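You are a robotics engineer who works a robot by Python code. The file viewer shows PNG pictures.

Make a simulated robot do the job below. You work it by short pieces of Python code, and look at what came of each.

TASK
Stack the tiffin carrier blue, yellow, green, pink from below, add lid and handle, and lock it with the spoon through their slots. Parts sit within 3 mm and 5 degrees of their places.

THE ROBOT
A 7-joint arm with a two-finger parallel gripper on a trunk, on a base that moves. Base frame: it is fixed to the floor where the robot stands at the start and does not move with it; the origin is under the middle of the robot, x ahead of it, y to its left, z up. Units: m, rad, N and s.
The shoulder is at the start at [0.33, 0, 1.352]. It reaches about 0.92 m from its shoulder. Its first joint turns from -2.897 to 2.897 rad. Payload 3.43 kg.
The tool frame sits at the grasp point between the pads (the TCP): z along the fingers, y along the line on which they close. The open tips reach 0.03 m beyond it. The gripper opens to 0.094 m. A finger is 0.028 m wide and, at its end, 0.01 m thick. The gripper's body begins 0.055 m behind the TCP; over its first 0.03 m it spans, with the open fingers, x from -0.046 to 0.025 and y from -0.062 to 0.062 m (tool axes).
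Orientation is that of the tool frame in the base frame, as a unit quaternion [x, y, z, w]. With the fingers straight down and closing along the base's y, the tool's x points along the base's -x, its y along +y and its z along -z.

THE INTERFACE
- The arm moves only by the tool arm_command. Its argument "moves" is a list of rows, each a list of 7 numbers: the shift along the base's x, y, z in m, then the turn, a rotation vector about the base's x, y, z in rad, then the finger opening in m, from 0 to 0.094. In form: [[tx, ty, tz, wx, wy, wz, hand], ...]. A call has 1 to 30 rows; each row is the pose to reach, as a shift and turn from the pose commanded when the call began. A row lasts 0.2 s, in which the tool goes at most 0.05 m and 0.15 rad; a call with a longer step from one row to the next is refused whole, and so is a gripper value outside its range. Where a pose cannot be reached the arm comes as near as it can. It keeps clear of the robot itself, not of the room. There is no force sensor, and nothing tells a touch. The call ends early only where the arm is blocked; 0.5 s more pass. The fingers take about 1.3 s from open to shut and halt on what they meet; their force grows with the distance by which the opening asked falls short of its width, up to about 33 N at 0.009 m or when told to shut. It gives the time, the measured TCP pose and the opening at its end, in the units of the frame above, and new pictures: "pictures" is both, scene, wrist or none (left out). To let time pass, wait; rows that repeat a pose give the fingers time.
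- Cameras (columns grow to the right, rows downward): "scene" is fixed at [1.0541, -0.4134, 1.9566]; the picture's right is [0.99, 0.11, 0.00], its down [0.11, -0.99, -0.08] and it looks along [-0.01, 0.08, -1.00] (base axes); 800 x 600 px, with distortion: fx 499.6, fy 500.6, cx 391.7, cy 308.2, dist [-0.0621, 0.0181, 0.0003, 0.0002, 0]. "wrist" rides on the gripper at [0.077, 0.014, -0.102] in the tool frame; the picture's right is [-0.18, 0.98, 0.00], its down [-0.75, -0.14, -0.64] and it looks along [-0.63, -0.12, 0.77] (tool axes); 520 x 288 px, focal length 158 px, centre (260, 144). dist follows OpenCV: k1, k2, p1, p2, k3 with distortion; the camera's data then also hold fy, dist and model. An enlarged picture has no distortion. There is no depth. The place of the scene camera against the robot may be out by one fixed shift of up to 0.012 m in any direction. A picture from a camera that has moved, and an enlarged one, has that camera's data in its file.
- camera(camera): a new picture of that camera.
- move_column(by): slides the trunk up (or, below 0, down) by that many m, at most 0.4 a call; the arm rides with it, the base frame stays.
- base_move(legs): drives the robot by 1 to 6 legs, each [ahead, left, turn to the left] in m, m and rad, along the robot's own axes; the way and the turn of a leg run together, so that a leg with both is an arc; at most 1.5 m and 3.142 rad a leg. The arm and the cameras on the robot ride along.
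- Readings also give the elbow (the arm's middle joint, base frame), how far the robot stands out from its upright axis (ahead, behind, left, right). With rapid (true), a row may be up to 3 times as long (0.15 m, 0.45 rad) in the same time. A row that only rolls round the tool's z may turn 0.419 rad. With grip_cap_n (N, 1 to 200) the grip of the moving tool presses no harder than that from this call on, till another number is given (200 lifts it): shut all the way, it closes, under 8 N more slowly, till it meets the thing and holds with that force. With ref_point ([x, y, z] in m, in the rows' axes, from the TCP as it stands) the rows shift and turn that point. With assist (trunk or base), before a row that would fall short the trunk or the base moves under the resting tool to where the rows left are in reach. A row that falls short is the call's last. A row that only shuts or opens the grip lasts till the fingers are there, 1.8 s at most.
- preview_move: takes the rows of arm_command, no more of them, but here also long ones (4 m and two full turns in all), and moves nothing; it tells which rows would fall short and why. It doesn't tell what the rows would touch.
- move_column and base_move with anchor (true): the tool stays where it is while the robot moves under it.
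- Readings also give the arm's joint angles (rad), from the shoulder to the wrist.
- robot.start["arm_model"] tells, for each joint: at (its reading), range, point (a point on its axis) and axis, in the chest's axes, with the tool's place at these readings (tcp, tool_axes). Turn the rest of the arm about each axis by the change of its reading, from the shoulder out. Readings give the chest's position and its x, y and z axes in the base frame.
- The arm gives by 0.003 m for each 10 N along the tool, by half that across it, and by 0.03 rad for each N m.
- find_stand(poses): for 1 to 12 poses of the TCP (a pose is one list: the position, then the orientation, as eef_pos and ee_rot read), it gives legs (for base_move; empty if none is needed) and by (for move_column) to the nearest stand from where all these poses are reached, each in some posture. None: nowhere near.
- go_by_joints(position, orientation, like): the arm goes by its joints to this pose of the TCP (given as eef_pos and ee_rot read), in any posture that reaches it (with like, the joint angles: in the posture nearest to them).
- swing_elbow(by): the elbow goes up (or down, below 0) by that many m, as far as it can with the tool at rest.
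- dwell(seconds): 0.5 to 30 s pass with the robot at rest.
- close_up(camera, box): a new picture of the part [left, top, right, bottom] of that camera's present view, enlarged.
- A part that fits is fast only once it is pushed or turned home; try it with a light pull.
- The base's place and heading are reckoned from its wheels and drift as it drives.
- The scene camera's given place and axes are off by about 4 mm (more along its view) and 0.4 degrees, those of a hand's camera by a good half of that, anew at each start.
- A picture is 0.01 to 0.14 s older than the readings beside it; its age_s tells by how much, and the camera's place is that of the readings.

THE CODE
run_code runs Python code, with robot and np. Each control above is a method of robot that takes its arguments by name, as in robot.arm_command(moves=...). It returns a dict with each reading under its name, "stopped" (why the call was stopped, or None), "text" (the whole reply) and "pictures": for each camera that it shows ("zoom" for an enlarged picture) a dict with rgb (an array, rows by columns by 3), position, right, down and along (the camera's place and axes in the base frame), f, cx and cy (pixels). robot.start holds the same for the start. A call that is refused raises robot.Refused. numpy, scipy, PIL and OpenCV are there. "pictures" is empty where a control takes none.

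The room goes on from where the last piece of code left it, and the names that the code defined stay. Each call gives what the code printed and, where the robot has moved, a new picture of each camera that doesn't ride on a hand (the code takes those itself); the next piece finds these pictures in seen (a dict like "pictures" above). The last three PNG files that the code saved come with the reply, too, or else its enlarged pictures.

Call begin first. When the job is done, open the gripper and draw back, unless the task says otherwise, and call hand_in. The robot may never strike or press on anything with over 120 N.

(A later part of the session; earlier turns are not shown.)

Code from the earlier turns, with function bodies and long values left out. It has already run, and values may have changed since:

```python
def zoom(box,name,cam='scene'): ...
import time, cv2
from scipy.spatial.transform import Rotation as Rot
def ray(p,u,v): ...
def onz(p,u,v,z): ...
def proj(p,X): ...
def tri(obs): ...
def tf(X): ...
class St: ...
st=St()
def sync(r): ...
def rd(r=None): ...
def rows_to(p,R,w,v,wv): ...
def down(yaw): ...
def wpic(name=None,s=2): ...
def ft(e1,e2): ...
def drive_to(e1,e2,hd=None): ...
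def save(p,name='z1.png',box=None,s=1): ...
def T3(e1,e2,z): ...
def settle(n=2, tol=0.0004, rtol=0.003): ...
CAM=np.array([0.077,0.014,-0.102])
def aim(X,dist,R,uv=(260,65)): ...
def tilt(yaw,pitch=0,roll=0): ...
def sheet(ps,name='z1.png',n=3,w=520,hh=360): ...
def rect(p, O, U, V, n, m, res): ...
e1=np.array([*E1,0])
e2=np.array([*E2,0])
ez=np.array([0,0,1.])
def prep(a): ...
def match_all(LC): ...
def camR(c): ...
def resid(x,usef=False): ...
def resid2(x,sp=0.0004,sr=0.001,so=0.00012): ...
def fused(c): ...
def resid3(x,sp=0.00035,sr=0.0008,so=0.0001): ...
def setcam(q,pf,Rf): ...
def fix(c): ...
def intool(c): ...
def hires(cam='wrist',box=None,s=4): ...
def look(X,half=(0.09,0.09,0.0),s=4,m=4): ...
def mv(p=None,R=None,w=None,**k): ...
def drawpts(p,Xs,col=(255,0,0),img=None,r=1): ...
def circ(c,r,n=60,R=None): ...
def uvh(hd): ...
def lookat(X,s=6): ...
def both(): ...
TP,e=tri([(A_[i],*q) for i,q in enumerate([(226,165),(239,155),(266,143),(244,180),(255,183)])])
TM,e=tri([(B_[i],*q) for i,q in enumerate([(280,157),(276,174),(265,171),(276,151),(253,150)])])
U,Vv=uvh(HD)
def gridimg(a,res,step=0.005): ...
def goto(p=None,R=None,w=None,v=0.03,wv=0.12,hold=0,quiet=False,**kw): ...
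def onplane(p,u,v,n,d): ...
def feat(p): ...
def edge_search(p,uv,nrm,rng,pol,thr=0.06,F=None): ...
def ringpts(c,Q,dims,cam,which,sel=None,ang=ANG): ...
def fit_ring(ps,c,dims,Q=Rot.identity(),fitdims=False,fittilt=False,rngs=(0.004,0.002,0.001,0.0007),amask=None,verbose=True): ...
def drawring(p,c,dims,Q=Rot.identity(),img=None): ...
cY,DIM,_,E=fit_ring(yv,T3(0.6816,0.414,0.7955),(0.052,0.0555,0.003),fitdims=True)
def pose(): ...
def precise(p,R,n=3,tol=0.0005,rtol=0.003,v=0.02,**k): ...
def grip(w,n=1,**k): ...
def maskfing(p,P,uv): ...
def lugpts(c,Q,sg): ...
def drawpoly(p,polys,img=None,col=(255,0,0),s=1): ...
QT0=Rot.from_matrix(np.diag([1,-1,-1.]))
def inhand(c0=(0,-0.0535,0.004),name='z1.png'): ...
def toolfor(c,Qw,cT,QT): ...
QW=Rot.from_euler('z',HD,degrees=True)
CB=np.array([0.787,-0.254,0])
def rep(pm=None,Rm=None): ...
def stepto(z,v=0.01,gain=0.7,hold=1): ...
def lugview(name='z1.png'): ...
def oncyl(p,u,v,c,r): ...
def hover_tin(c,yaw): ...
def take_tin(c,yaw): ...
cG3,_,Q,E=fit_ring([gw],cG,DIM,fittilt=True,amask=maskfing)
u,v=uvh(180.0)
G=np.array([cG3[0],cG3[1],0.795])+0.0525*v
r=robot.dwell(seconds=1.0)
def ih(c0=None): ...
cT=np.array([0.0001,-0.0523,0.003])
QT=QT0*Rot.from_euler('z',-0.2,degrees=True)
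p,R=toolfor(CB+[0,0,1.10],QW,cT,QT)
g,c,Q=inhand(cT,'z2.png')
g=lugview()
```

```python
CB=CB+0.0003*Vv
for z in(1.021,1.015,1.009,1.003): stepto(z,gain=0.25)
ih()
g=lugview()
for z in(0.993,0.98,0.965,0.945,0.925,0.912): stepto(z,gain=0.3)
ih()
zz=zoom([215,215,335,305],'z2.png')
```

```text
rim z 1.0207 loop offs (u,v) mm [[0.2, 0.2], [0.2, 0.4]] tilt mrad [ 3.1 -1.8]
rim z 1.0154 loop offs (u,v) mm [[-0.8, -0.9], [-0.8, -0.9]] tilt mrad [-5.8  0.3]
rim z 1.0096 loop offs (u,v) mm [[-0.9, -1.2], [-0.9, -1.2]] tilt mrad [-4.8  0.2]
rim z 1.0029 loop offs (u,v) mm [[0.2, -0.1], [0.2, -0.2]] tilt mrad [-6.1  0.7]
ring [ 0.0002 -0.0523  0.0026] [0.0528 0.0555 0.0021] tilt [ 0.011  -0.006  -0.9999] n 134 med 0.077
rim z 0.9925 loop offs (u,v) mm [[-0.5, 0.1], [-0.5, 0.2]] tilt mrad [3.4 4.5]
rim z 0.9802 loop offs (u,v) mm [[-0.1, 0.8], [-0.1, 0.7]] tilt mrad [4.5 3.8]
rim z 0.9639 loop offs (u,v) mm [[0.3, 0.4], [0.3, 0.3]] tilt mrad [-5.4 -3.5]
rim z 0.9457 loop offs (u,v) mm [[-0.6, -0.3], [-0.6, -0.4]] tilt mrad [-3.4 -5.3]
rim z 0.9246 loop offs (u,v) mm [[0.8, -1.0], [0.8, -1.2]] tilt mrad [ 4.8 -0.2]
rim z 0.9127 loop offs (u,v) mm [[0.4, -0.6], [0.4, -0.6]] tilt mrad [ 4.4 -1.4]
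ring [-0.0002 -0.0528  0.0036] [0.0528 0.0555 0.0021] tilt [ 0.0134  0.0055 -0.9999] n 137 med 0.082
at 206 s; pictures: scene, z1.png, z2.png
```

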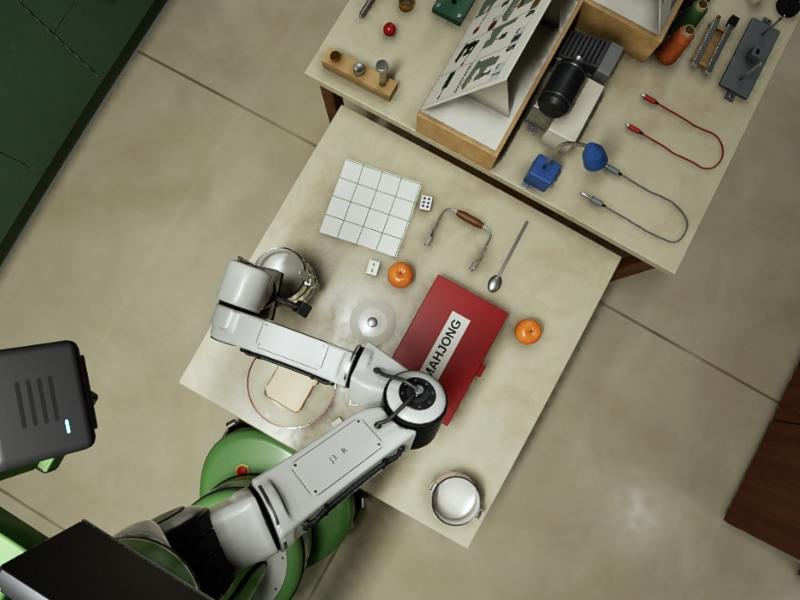

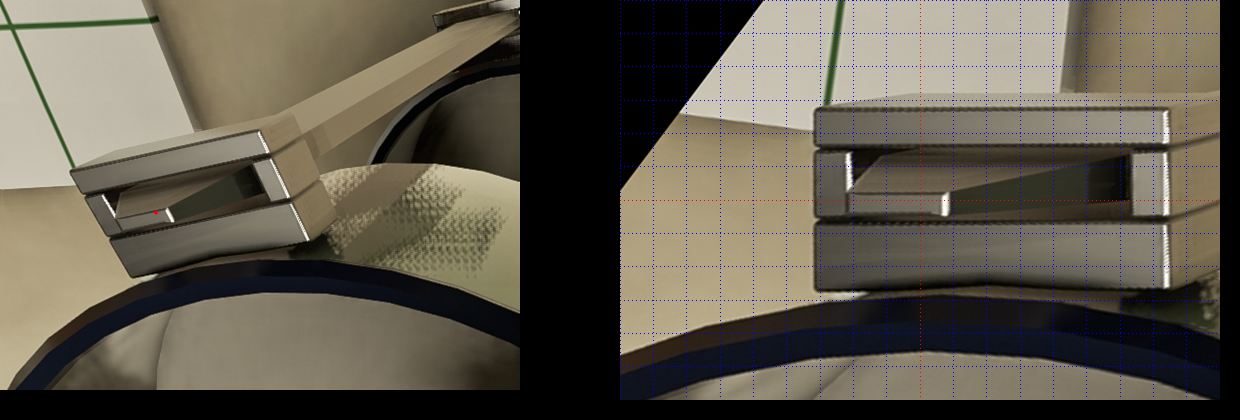

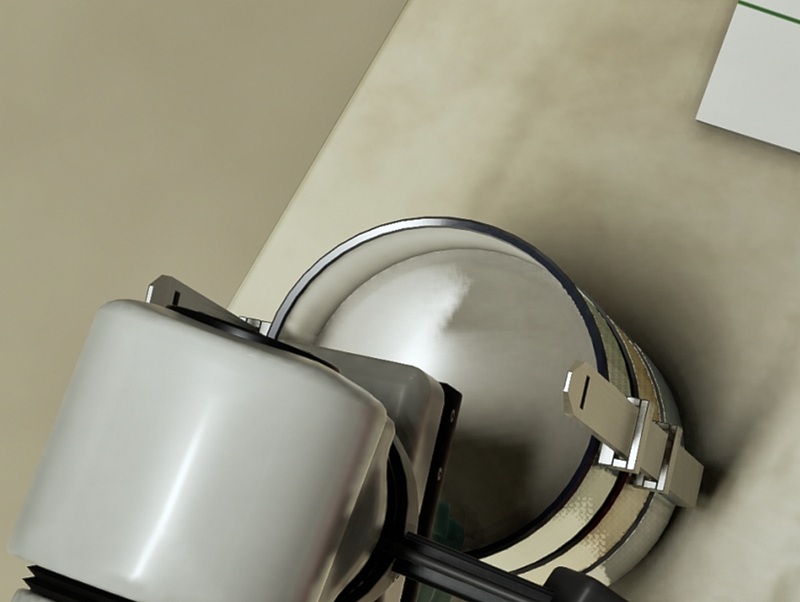

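```python
for z in(0.906,0.903,0.9005,0.899): stepto(z,gain=0.0,hold=2)
ih()
stepto(0.9015,gain=0.0,hold=2)
grip(0.022,2)
g=hires(box=[125,30,290,180],s=3.7)
c,_,Q,_=fit_ring([g],CB+[0,0,0.902],DIM,fittilt=True,amask=maskfing)
mv(st.p+[0,0,0.05],v=0.015)
mv([st.p[0],st.p[1],1.06],v=0.025)
g=hires(box=[150,20,290,160],s=4)
c,_,Q,_=fit_ring([g],CB+[0,0,0.902],DIM)
save(drawpts(g,[TP,TM],img=drawring(g,c,DIM,Q),r=2))
```

```text
rim z 0.9060 loop offs (u,v) mm [[-0.1, -1.5], [-0.1, -1.5]] tilt mrad [-4.6  0.9]
rim z 0.9041 loop offs (u,v) mm [[0.2, -0.6], [0.2, -0.5]] tilt mrad [-5.1 -0.1]
rim z 0.9009 loop offs (u,v) mm [[0.4, -0.0], [0.4, 0.0]] tilt mrad [-3.3  0.2]
rim z 0.8997 loop offs (u,v) mm [[1.0, -1.0], [1.0, -0.9]] tilt mrad [-4.   0.4]
ring [-0.0003 -0.053   0.0039] [0.0528 0.0555 0.0021] tilt [ 0.0153  0.0074 -0.9999] n 135 med 0.081
rim z 0.9010 loop offs (u,v) mm [[0.6, -0.5], [0.6, -0.4]] tilt mrad [-4.2  1.8]
width 0.0215 None [0.7853, -0.3066, 0.9044]
ring [ 0.7884 -0.2541  0.8993] [0.0528 0.0555 0.0021] tilt [0.0075 0.0053 1.    ] n 152 med 0.07
at [ 0.7846 -0.3074  0.9552] err [2.  0.3 1.4] rot err [-5.1 -2.5 -3.4] w 0.0215
at [ 0.7829 -0.3062  1.0623] err [0.3 1.5 2.3] rot err [-5.1 -2.5 -5.4] w 0.0215
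ring [ 0.7875 -0.2538  0.8988] [0.0528 0.0555 0.0021] tilt [0. 0. 1.] n 206 med 0.106
at 213 s; pictures: scene, z1.png
```

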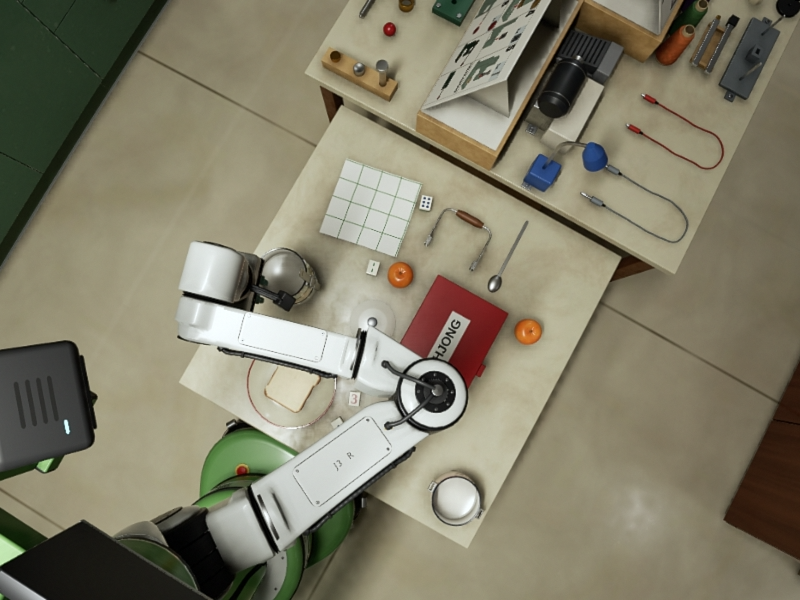

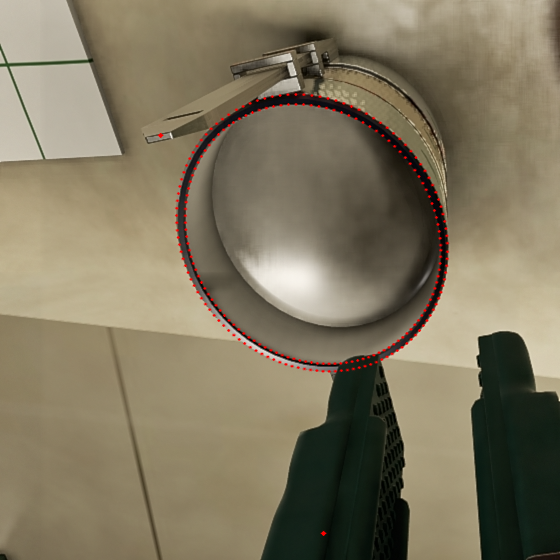

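```python
R=tilt(150,-62);X=CB+[0,0,0.825];p=aim(X,0.27,R,(260,80));print(p,tf(p),p+R.apply(CAM),p+R.apply([0,0,-0.205]))
mv([0.96,-0.29,1.06],w=0.094)
mv(p+[0.03,-0.01,0.07],R);mv(p,R);print(st.last['elbow'],st.last['joint angles'])
sv2=look(X,half=(0.06,0.06,0.08),s=6)
def unroll(p,c,r,a0,a1,z0,z1,res=0.0002):
    A,Z=np.meshgrid(np.radians(np.arange(a0,a1,np.degrees(res/r))),np.arange(z1,z0,-res))
    X=np.c_[c[0]+r*np.cos(A).ravel(),c[1]+r*np.sin(A).ravel(),Z.ravel()]
    uv=proj(p,X)-0.5
    im=cv2.remap(p['rgb'],uv[:,0].reshape(A.shape).astype(np.float32),uv[:,1].reshape(A.shape).astype(np.float32),cv2.INTER_CUBIC)
    im=(255*(im/255.)**0.6).astype(np.uint8)
    for z in np.arange(np.ceil(z0*200)/200,z1,0.005):
        y=int(round((z1-z)/res)); im[y:y+1,::8]=(255,0,0)
        if round(z*1000)%10==0: cv2.putText(im,'%d'%round(z*1000),(2,y),0,0.4,(255,255,0),1)
    return im
a=unroll(sv2,CB,0.055,-100,20,0.735,0.91)
sheet([np.rot90(sv2['rgb'],2),a],n=2,w=700,hh=880)
```

```text
[ 0.9065 -0.3243  0.8943] [0.2411 0.3497] [ 1.0088 -0.3996  0.8742] [ 1.0633 -0.4148  0.9906]
at [ 0.9613 -0.2887  1.0616] err [1.3 1.3 1.6] rot err [-5.  -0.5  0.6] w 0.0937
at [ 0.9372 -0.3332  0.9654] err [0.7 1.1 1.1] rot err [-3.7  1.9  2.2] w 0.0937
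at [ 0.9061 -0.3229  0.8975] err [-0.4  1.4  3.2] rot err [-4.7  5.   3. ] w 0.0937
[1.0451, -0.7495, 1.0613] [1.67, 0.733, -2.019, 2.002, 1.613, -1.045, -1.189]
at 219 s; pictures: scene, z1.png
```

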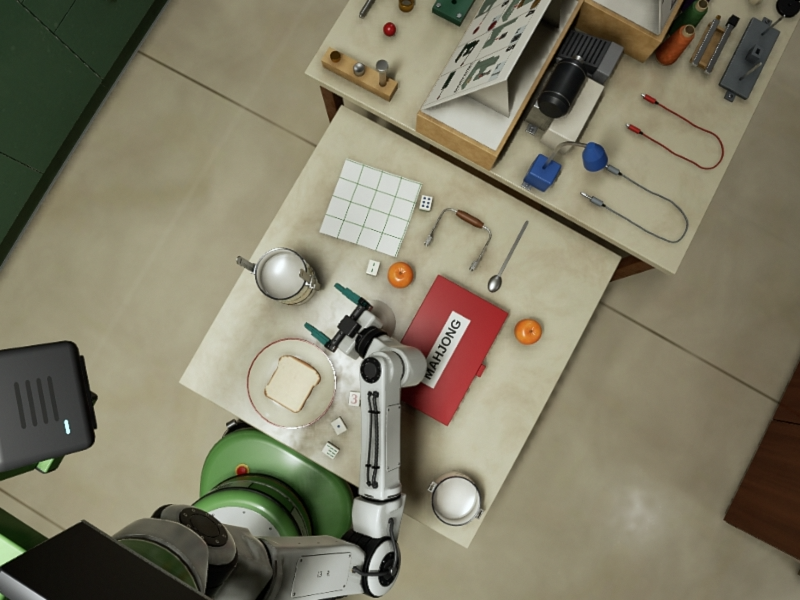

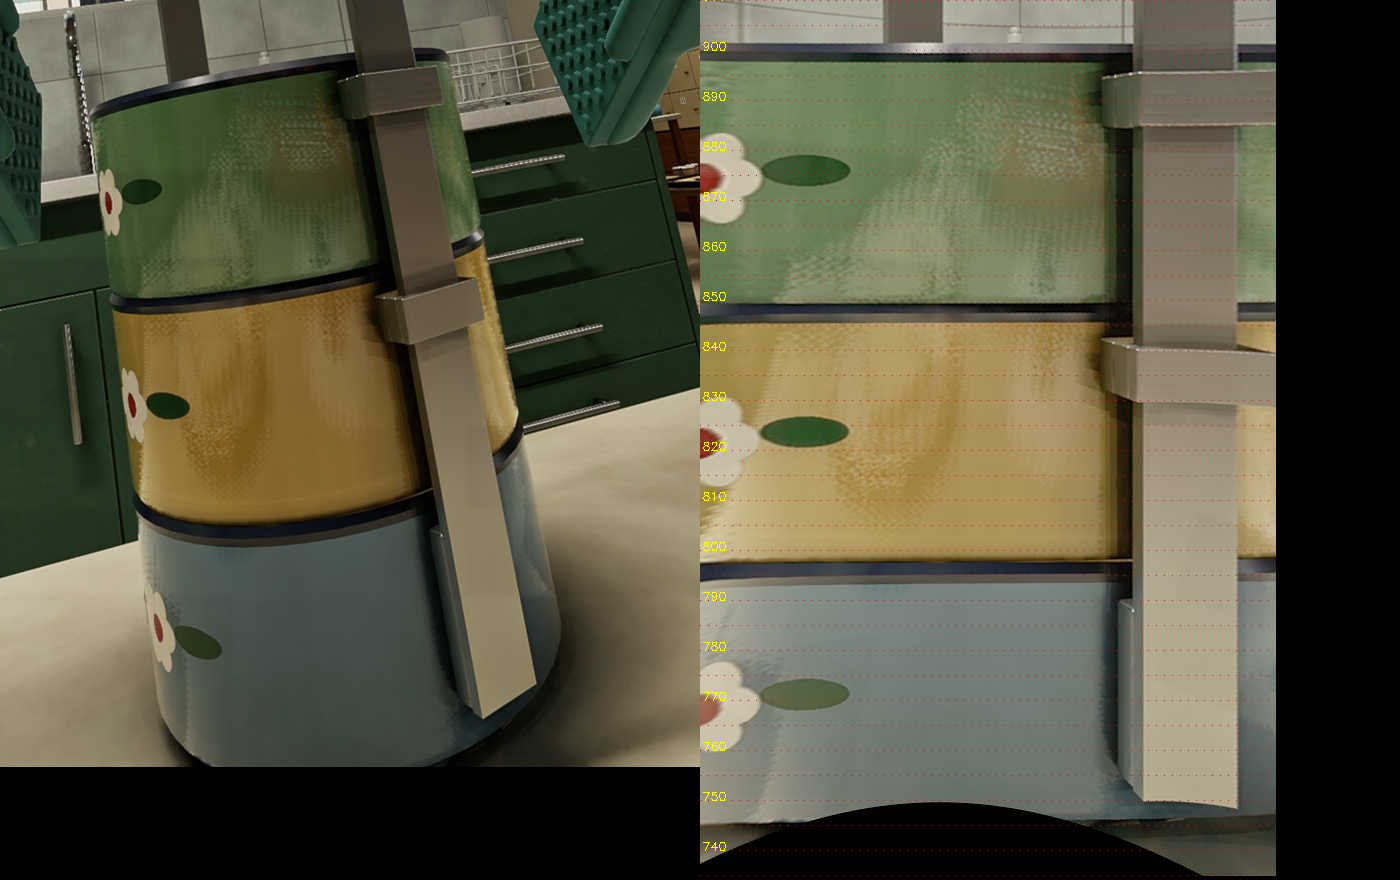

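```python
mv([1.05,-0.42,0.95],down(150))
Pc=T3(0.68,0.125,0.795)
R=down(130);p=aim(Pc,0.22,R,(260,80));print(p);mv(p,R);print(st.last['joint angles'],st.last['elbow'])
pv_=look(Pc,half=(0.08,0.08,0.0),s=4)
save(gridimg(rect(pv_,Pc-[0,0,0.006],e1,-e2,800,800,0.00025)[0],0.00025,0.01))
```

```text
at [ 1.0513 -0.4191  0.9499] err [ 1.3  0.9 -0.1] rot err [-3.3  3.  -0.3] w 0.0937
[ 1.2168 -0.6933  0.9025]
at [ 1.2191 -0.6934  0.9031] err [ 2.3 -0.1  0.6] rot err [ 1.7  3.6 -2.8] w 0.0937
[2.145, 1.403, -2.208, 2.105, 1.065, -1.14, -0.96] [1.051, -0.9511, 1.2646]
at 224 s; pictures: scene, z1.png
```

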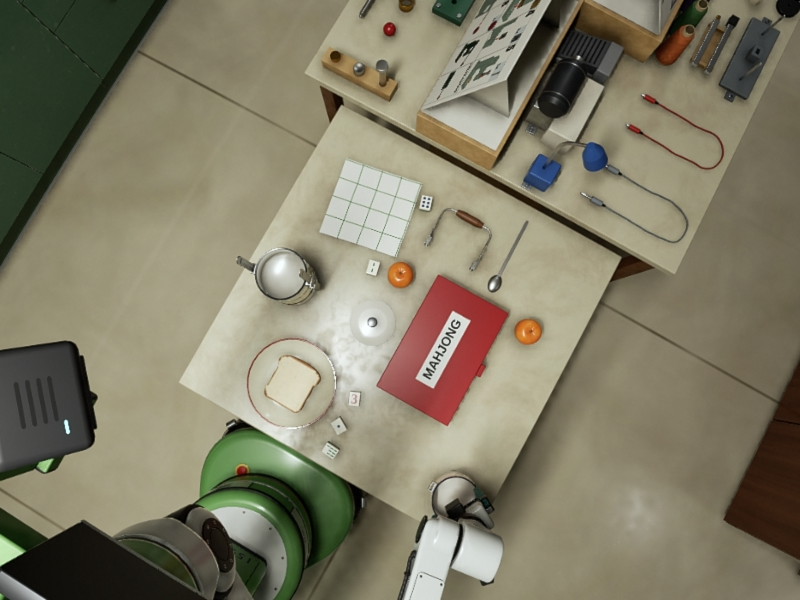

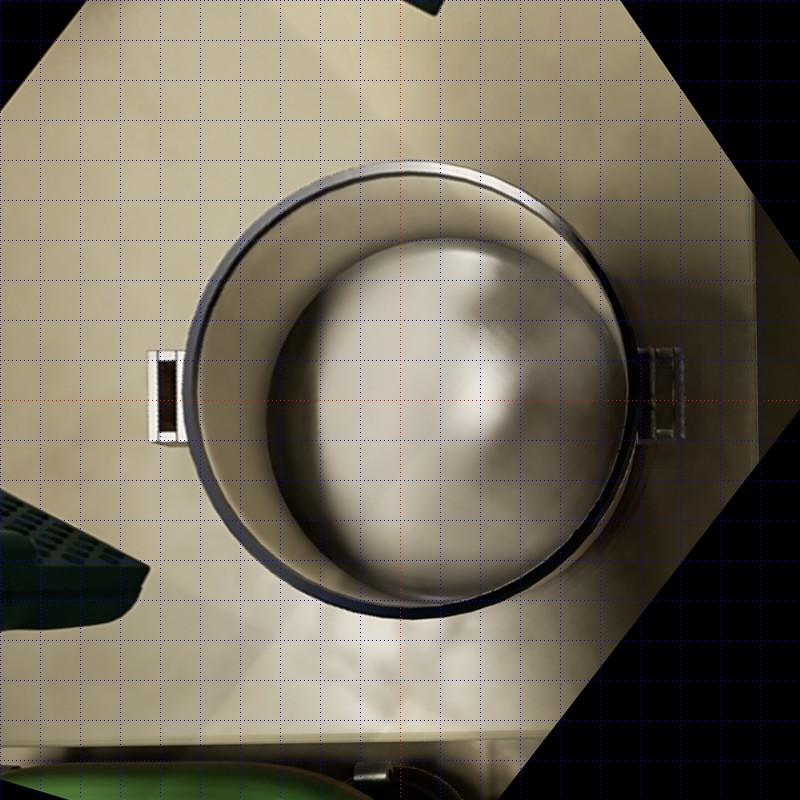

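```python
cP,_,_,_=fit_ring([pv_],Pc+0.004*e1+0.0013*e2,DIM);cP[2]=0.795
cP2=hover_tin(cP,157.4)
```

```text
ring [ 1.2273 -0.7033  0.7958] [0.0528 0.0555 0.0021] tilt [0. 0. 1.] n 211 med 0.087
at [ 1.2072 -0.7512  0.8657] err [0.4 2.4 1.4] rot err [-1.6  2.4 -2.3] w 0.0219
precise [ 1.2077 -0.753   0.8406] err mm [ 0.5 -1.3  0.6] mrad [ 3.8 -3.7  5. ] it 1 w 0.0219
ring [ 1.2272 -0.7038  0.7954] [0.0528 0.0555 0.0021] tilt [0. 0. 1.] n 148 med 0.09
[2.215, 1.379, -2.363, 1.983, 0.986, -0.967, -1.541] [1.0266, -0.9662, 1.2475]
at 228 s; pictures: scene, z1.png
```

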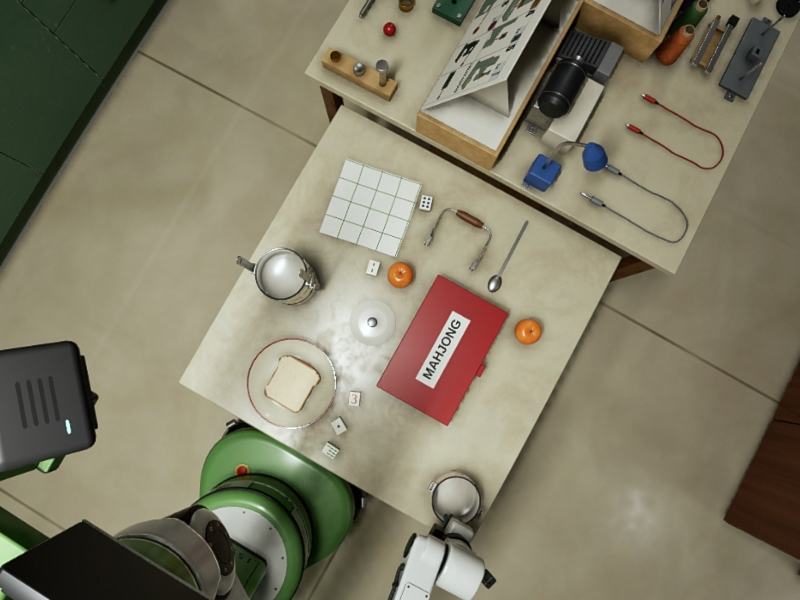

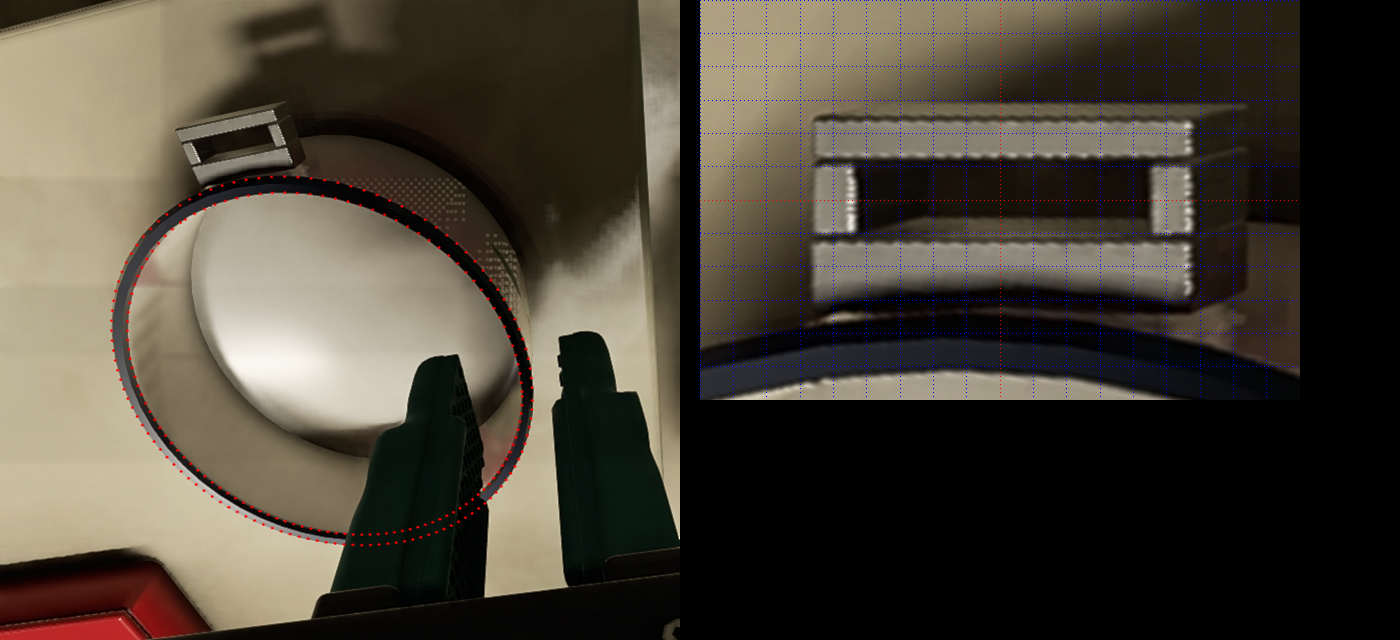

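```python
u,v=uvh(157.3); c_=(cP+cP2)/2; G=np.array([c_[0],c_[1],0.795])+0.0525*v
precise(G+[0,0,0.004],down(157.3),n=2,v=0.01)
grip(0.0,3)
r=robot.dwell(seconds=1.0);st.last=r;print(r['width'])
c,Q=ih()
for dz in(0.004,0.004,0.008):
    mv(st.p+[0,0,dz],v=0.004); c,Q=ih(c)
g,c,Q=inhand(c)
```

```text
precise [ 1.2066 -0.7511  0.7985] err mm [-0.4  1.  -0.5] mrad [ 2.6 -0.3 -2.7] it 2 w 0.0219
width 0.0068 None [1.2064, -0.7523, 0.8]
0.0068
ring [ 0.0001 -0.0523  0.0033] [0.0528 0.0555 0.0021] tilt [ 0.0083 -0.0018 -1.    ] n 147 med 0.072
at [ 1.2073 -0.7529  0.8041] err [0.1 0.7 1.7] rot err [-6.1  1.4 -6.4] w 0.0068
ring [ 0.0001 -0.0523  0.0033] [0.0528 0.0555 0.0021] tilt [ 0.0081 -0.0025 -1.    ] n 146 med 0.073
at [ 1.2093 -0.7509  0.8084] err [2.1 2.7 2. ] rot err [-6.1  1.4 -6.4] w 0.0068
ring [ 0.0002 -0.0523  0.0032] [0.0528 0.0555 0.0021] tilt [ 0.0082 -0.0031 -1.    ] n 146 med 0.073
at [ 1.2078 -0.7521  0.8158] err [0.6 1.5 1.4] rot err [-6.1  1.4 -6.4] w 0.0068
ring [ 0.0001 -0.0523  0.0033] [0.0528 0.0555 0.0021] tilt [ 0.0086 -0.0028 -1.    ] n 142 med 0.075
ring [ 0.0001 -0.0523  0.0032] [0.0528 0.0555 0.0021] tilt [ 0.008  -0.0034 -1.    ] n 146 med 0.082
at 237 s; pictures: scene, z1.png
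```

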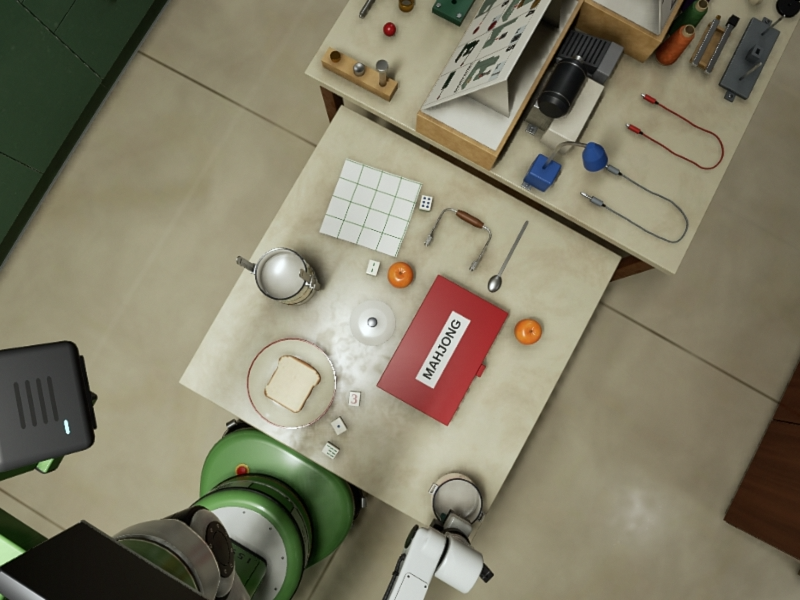

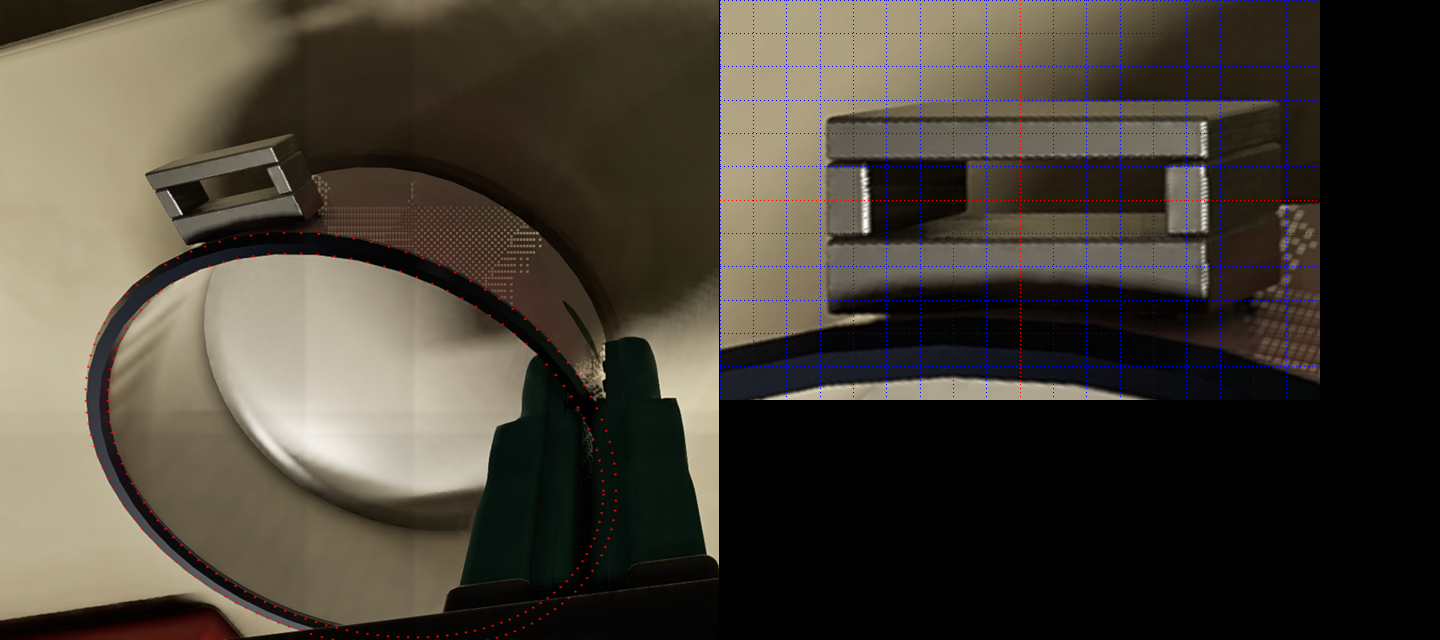

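```python
cT=np.array([0.0001,-0.0523,0.0033]); QT=QT0*Rot.from_euler('z',0.15,degrees=True)
mv([st.p[0],st.p[1]+0.02,0.87],v=0.012)
mv([1.17,-0.58,0.92],v=0.02)
p,R=toolfor(CB+[0,0,1.10],QW,cT,QT)
mv([1.08,-0.35,1.02],R,v=0.02); ih()
mv(p+0.17*U+0.02*Vv,R,v=0.02); print(st.last['elbow'],st.last['joint angles'])
mv(p+st.off,R,v=0.02)
for z in(1.085,1.07): stepto(z)
ih()
for z in(1.055,1.042,1.034,1.028): stepto(z,gain=0.35)
g=lugview()
```

```text
at [ 1.208  -0.7319  0.8701] err [0.8 1.7 0.1] rot err [-6.1  1.4 -4.5] w 0.0068
at [ 1.1721 -0.5771  0.9211] err [2.1 2.9 1.1] rot err [-6.1  1.4 -4.5] w 0.0068
at [ 1.0806 -0.3465  1.0222] err [0.6 3.5 2.2] rot err [-1.8  4.1 -5.8] w 0.0068
ring [ 0.0002 -0.0524  0.0032] [0.0528 0.0555 0.0021] tilt [ 0.0087 -0.0058 -0.9999] n 142 med 0.082
at [ 0.9554 -0.2989  1.1066] err [1.7 0.5 3.3] rot err [-5.8  4.2  0.2] w 0.0068
[1.1697, -0.5639, 1.2646] [0.993, 1.353, -1.573, 2.374, 1.422, -1.726, -0.511]
at [ 0.784  -0.3048  1.1038] err [1.1 2.6 1.1] rot err [-3.8  4.2 -1.8] w 0.0068
rim z 1.0843 loop offs (u,v) mm [[0.5, 1.4], [0.5, 1.6]] tilt mrad [3.6 3.9]
rim z 1.0701 loop offs (u,v) mm [[0.2, -0.1], [0.2, 0.0]] tilt mrad [-5.9 -2.6]
ring [ 0.0002 -0.0523  0.0032] [0.0528 0.0555 0.0021] tilt [ 0.0067 -0.0064 -1.    ] n 131 med 0.075
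rim z 1.0547 loop offs (u,v) mm [[0.9, -0.7], [0.9, -0.5]] tilt mrad [-4.5 -2.4]
rim z 1.0432 loop offs (u,v) mm [[-1.4, -1.0], [-1.4, -0.8]] tilt mrad [3.3 2.1]
rim z 1.0350 loop offs (u,v) mm [[0.5, -0.3], [0.5, -0.2]] tilt mrad [4.5 0.3]
rim z 1.0277 loop offs (u,v) mm [[0.1, -0.6], [0.1, -0.4]] tilt mrad [4.5 1.1]
at 253 s; pictures: scene, z1.png
```

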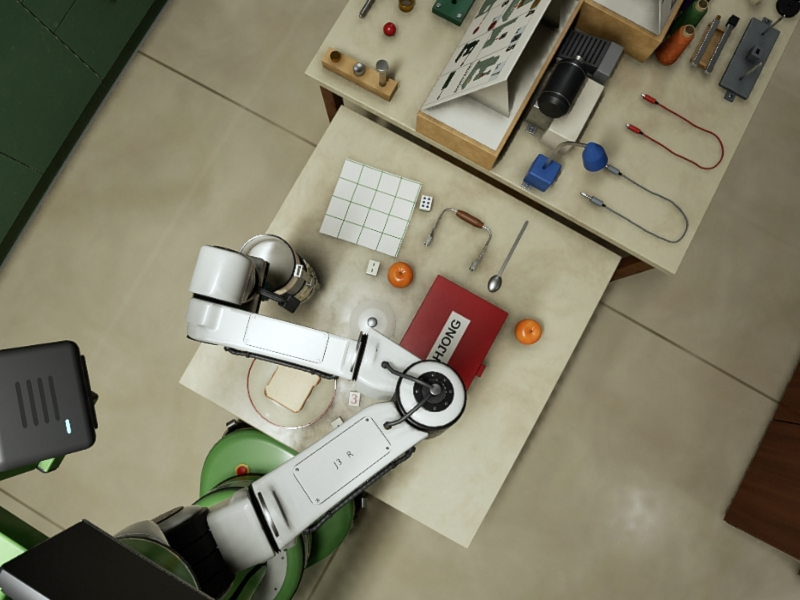

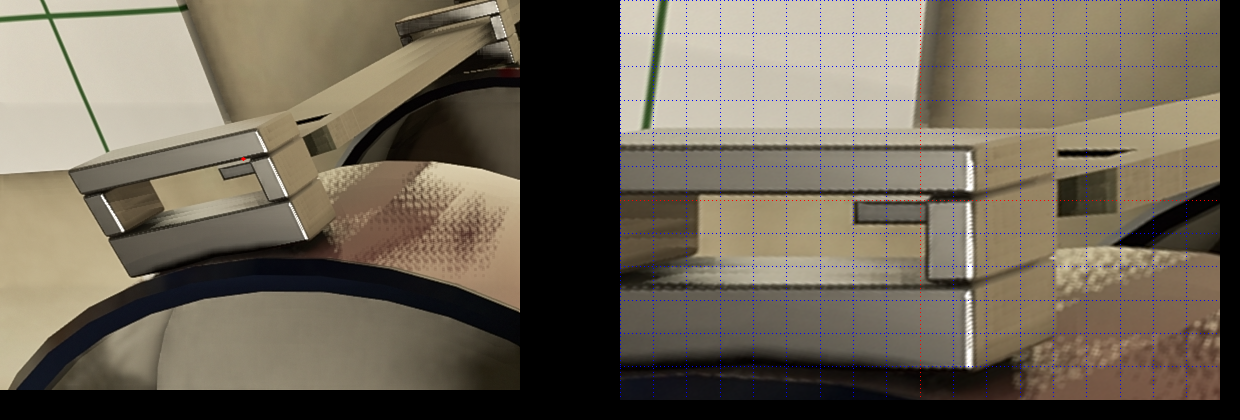

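```python
CB=CB-0.0005*U
for z in(1.021,1.015,1.009,1.003): stepto(z,gain=0.25)
ih()
g=lugview()
for z in(0.993,0.98,0.968,0.959): stepto(z,gain=0.3)
ih()
zz=zoom([215,215,335,305],'z2.png')
```

```text
rim z 1.0204 loop offs (u,v) mm [[-1.3, 0.5], [-1.3, -0.5]] tilt mrad [-3.9  3. ]
rim z 1.0156 loop offs (u,v) mm [[0.7, -0.7], [0.7, -0.5]] tilt mrad [-2.6 -2.5]
rim z 1.0090 loop offs (u,v) mm [[1.2, -0.9], [1.2, -0.6]] tilt mrad [-3.  -2.3]
rim z 1.0038 loop offs (u,v) mm [[1.2, -0.1], [1.2, 0.2]] tilt mrad [-2.3 -2.9]
ring [ 0.0002 -0.0523  0.0032] [0.0528 0.0555 0.0021] tilt [ 0.0074 -0.0056 -1.    ] n 136 med 0.08
rim z 0.9930 loop offs (u,v) mm [[-1.1, -0.1], [-1.1, -1.0]] tilt mrad [-2.5  0.2]
rim z 0.9799 loop offs (u,v) mm [[-0.5, 0.1], [-0.5, -0.7]] tilt mrad [-1.  -0.8]
rim z 0.9681 loop offs (u,v) mm [[-0.0, -0.2], [-0.0, -0.0]] tilt mrad [-1.6  3.4]
rim z 0.9584 loop offs (u,v) mm [[-0.1, 0.1], [-0.1, 0.1]] tilt mrad [-1.3  3.4]
ring [ 0.0001 -0.0524  0.0033] [0.0528 0.0555 0.0021] tilt [ 0.0082 -0.0054 -1.    ] n 138 med 0.067
at 259 s; pictures: scene, z1.png, z2.png
```

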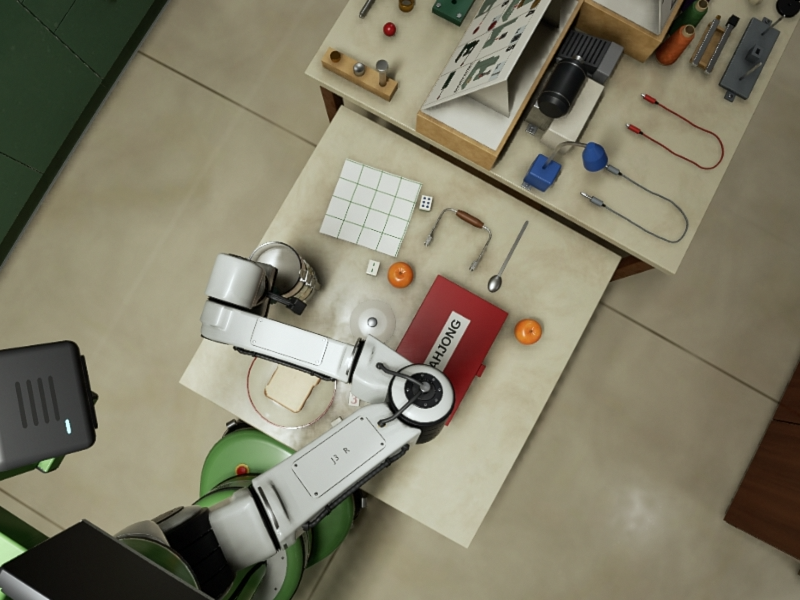

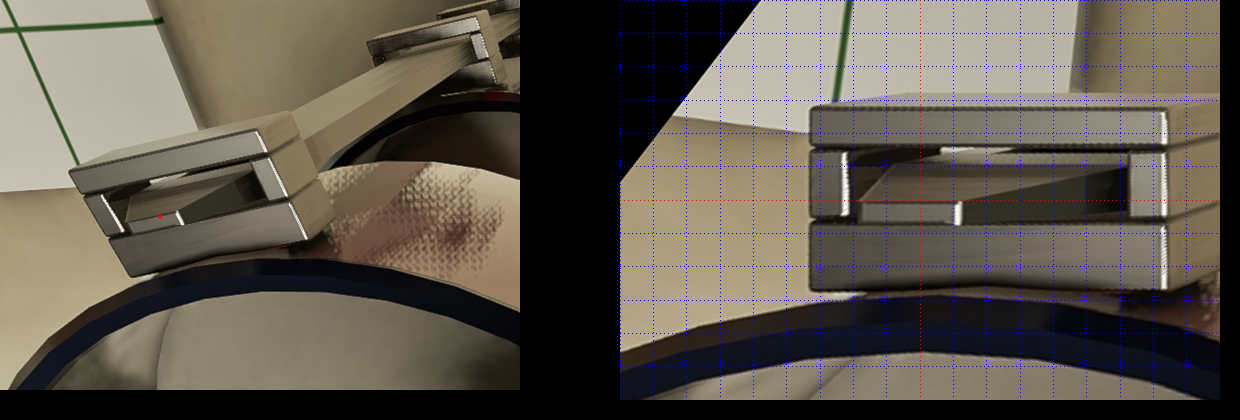

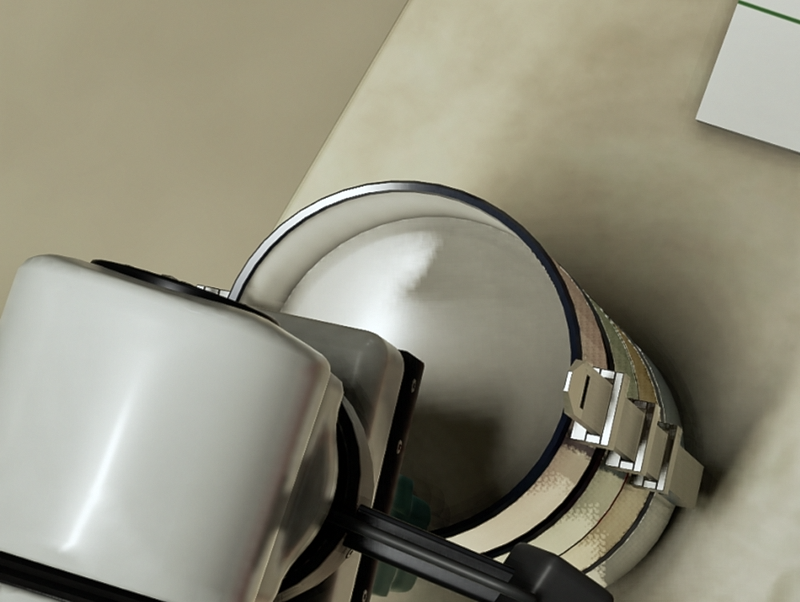

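```python
for z in(0.955,0.952,0.950): stepto(z,gain=0.0,hold=2)
ih()
stepto(0.951,gain=0.0,hold=2)
grip(0.022,2)
g=hires(box=[125,30,290,180],s=3.7)
c,_,Q,_=fit_ring([g],CB+[0,0,0.951],DIM,fittilt=True,amask=maskfing)
mv(st.p+[0,0,0.05],v=0.015)
mv([st.p[0],st.p[1],1.06],v=0.025,w=0.094)
kv=[]
for yaw,dv in[(175,-0.03),(130,0.0),(86,0.0)]:
    mv(CB+dv*Vv+[0,0,1.065],down(yaw))
    g=look(CB+[0,0,0.97],half=(0.07,0.06,0.03),s=4);kv.append(g)
    c,_,Q,_=fit_ring([g],CB+[0,0,0.951],DIM)
cK,_,_,_=fit_ring(kv,CB+[0,0,0.951],DIM)
sheet([drawpts(g,[TP,TM],img=drawring(g,cK,DIM),r=2) for g in kv],w=520,hh=520)
```

```text
rim z 0.9540 loop offs (u,v) mm [[0.3, -0.2], [0.3, -0.0]] tilt mrad [-1.3  3.1]
rim z 0.9521 loop offs (u,v) mm [[0.6, 0.5], [0.6, 0.6]] tilt mrad [-1.1  2.6]
rim z 0.9521 loop offs (u,v) mm [[0.6, 0.5], [0.6, 0.6]] tilt mrad [-0.9  2.4]
ring [-0.0003 -0.0531  0.0045] [0.0528 0.0555 0.0021] tilt [ 0.0122  0.0061 -0.9999] n 136 med 0.079
rim z 0.9521 loop offs (u,v) mm [[0.6, 0.5], [0.6, 0.6]] tilt mrad [-0.9  2.4]
width 0.0215 None [0.7826, -0.306, 0.9546]
ring [ 0.7871 -0.2539  0.9529] [0.0528 0.0555 0.0021] tilt [0.0075 0.0086 0.9999] n 152 med 0.066
at [ 0.7819 -0.305   1.005 ] err [-0.1  2.   1.5] rot err [-8.1 -2.6 -1.4] w 0.0215
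at [ 0.7845 -0.3068  1.0613] err [2.5 0.2 1.3] rot err [-5.9  3.3 -3.4] w 0.0935
at [ 0.7855 -0.2835  1.0666] err [1.4 0.1 1.6] rot err [-7.8  4.3 -4.8] w 0.0935
ring [ 0.7868 -0.2544  0.9518] [0.0528 0.0555 0.0021] tilt [0. 0. 1.] n 212 med 0.098
at [ 0.7868 -0.2528  1.0648] err [ 0.3  0.9 -0.2] rot err [-4.6  4.3 -1. ] w 0.0935
ring [ 0.787  -0.2535  0.9508] [0.0528 0.0555 0.0021] tilt [0. 0. 1.] n 229 med 0.069
at [ 0.7872 -0.2515  1.0655] err [0.7 2.2 0.5] rot err [ 0.2  5.7 -2.3] w 0.0935
ring [ 0.7872 -0.2534  0.9511] [0.0528 0.0555 0.0021] tilt [0. 0. 1.] n 238 med 0.097
ring [ 0.7871 -0.2535  0.951 ] [0.0528 0.0555 0.0021] tilt [0. 0. 1.] n 616 med 0.146
at 270 s; pictures: scene, z1.png
```

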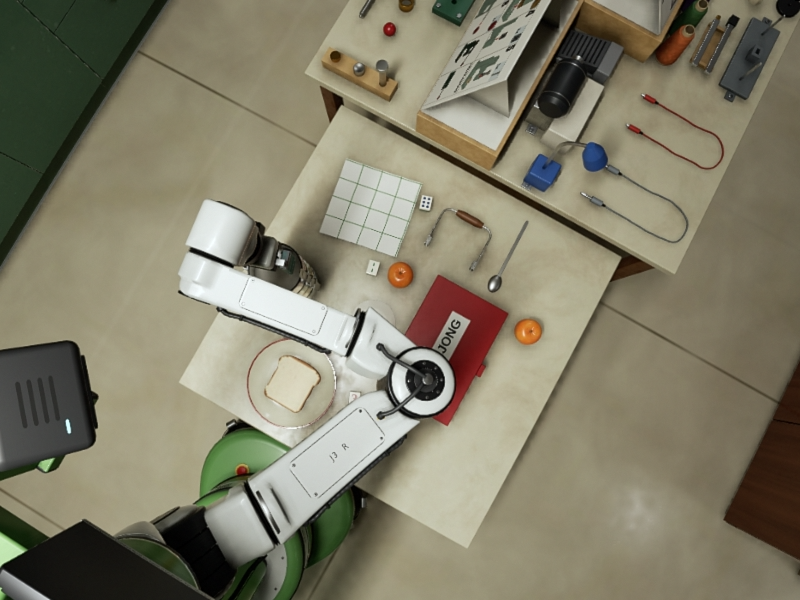

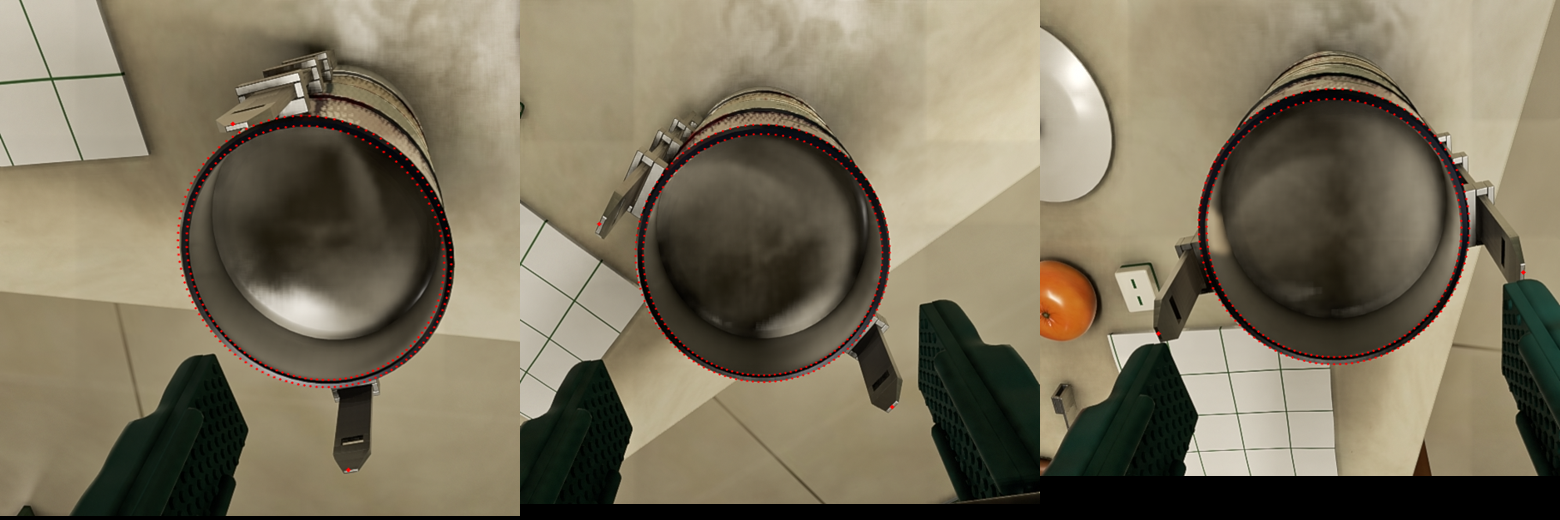

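```python
Lc=np.array([0.987,-0.325,0.76])
mv([0.98,-0.32,1.065],down(86))
lv=[]
for yaw,pi,dist,uv in[(86,0,0.2,(260,85)),(150,0,0.2,(260,85)),(150,-45,0.22,(260,70))]:
    R=tilt(yaw,pi);p=aim(Lc,dist,R,uv);print(p,p+R.apply(CAM));mv(p,R)
    lv.append(look(Lc,half=(0.06,0.06,0.015),s=5))
sheet(lv[:2],n=2,w=780,hh=700);save(np.rot90(lv[2]['rgb'],2),'z2.png',s=1.5);print(lv[2]['rgb'].shape)
```

```text
at [ 0.9792 -0.3189  1.068 ] err [-0.8  1.1  3. ] rot err [-1.2  7.1  0.5] w 0.0935
[ 0.9894 -0.3132  0.8467] [ 0.9701 -0.3891  0.9487]
at [ 0.9901 -0.313   0.8455] err [ 0.7  0.2 -1.2] rot err [-2.6  5.8 -2.3] w 0.0935
[ 0.9775 -0.3177  0.8467] [ 1.0372 -0.3683  0.9487]
at [ 0.9785 -0.3165  0.8469] err [1.  1.2 0.2] rot err [-7.2  4.  -2.2] w 0.0935
[ 1.0431 -0.3533  0.8539] [ 1.1457 -0.4287  0.8716]
at [ 1.0429 -0.3539  0.8542] err [-0.2 -0.6  0.3] rot err [-6.6  2.8 -1.2] w 0.0935
(547, 708, 3)
at 278 s; pictures: scene, z1.png, z2.png
```

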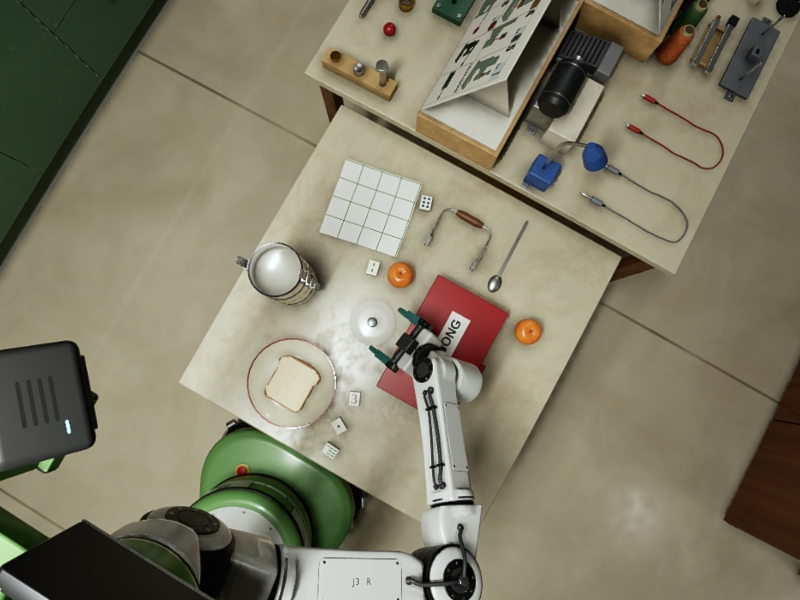

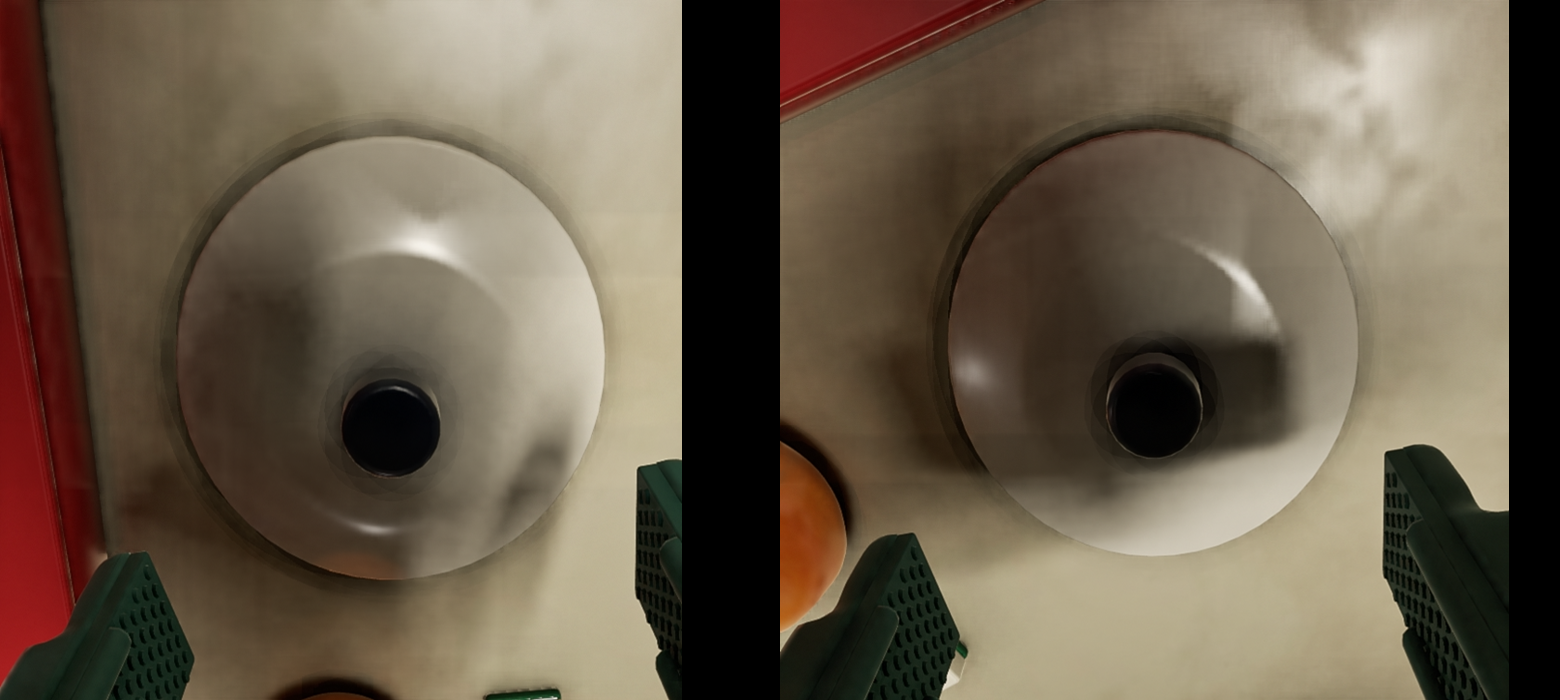

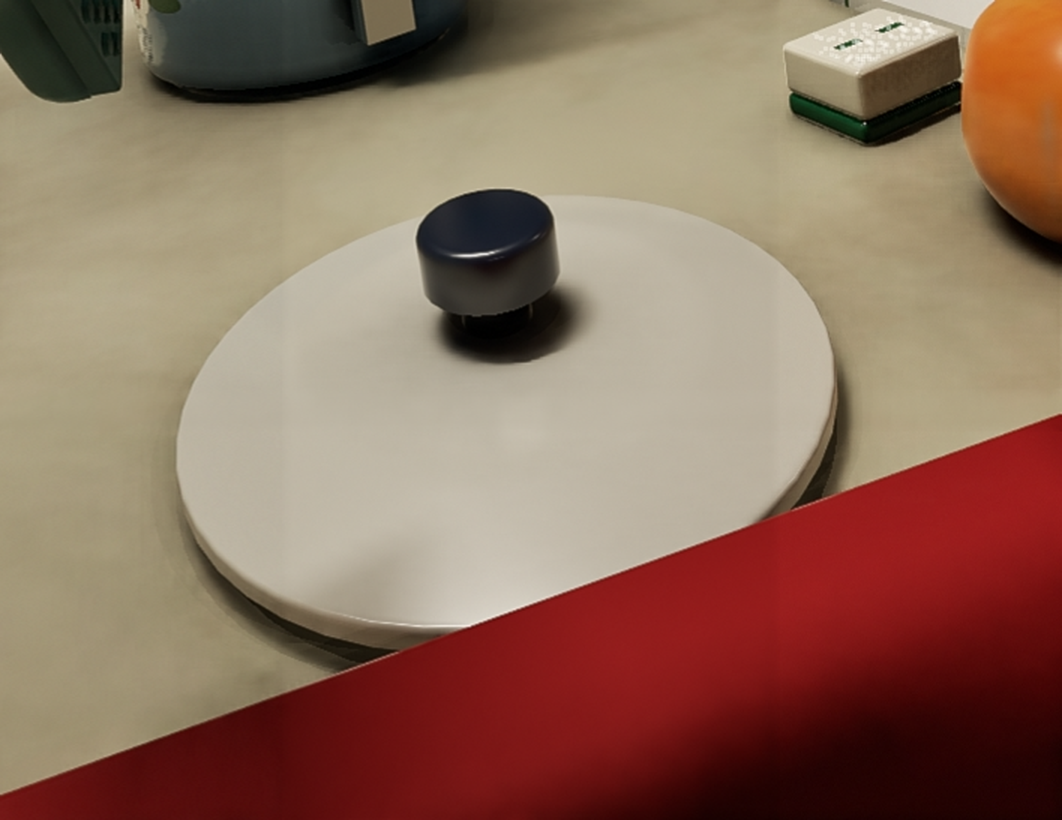

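```python
s0=700/lv[0]['rgb'].shape[0] if lv[0]['rgb'].shape[0]>700 else 1; s1=700/lv[1]['rgb'].shape[0] if lv[1]['rgb'].shape[0]>700 else 1
Kt,e=tri([(lv[0],391/s0,431/s0),(lv[1],374/s1,413/s1),(lv[2],708-485/1.5,547-226/1.5)]);print(Kt,e)
d=lv[2]['position']-Kt;d[2]=0;d/=np.linalg.norm(d);sd=np.cross(ez,d)
a=gridimg(rect(lv[2],Kt-[0,0,0.015],sd,-ez,1300,500,0.0001)[0],0.0001,0.005);save(a,'z2.png')
ims=[gridimg(rect(p,np.array([Kt[0],Kt[1],0.749]),U,-Vv,520,520,0.00025)[0],0.00025,0.01) for p in lv]
sheet(ims,w=520,hh=520)
```

```text
[ 0.9868 -0.3258  0.7726] [0.0005, 0.0006, 0.0009]
at 278 s; pictures: z2.png, z1.png
```

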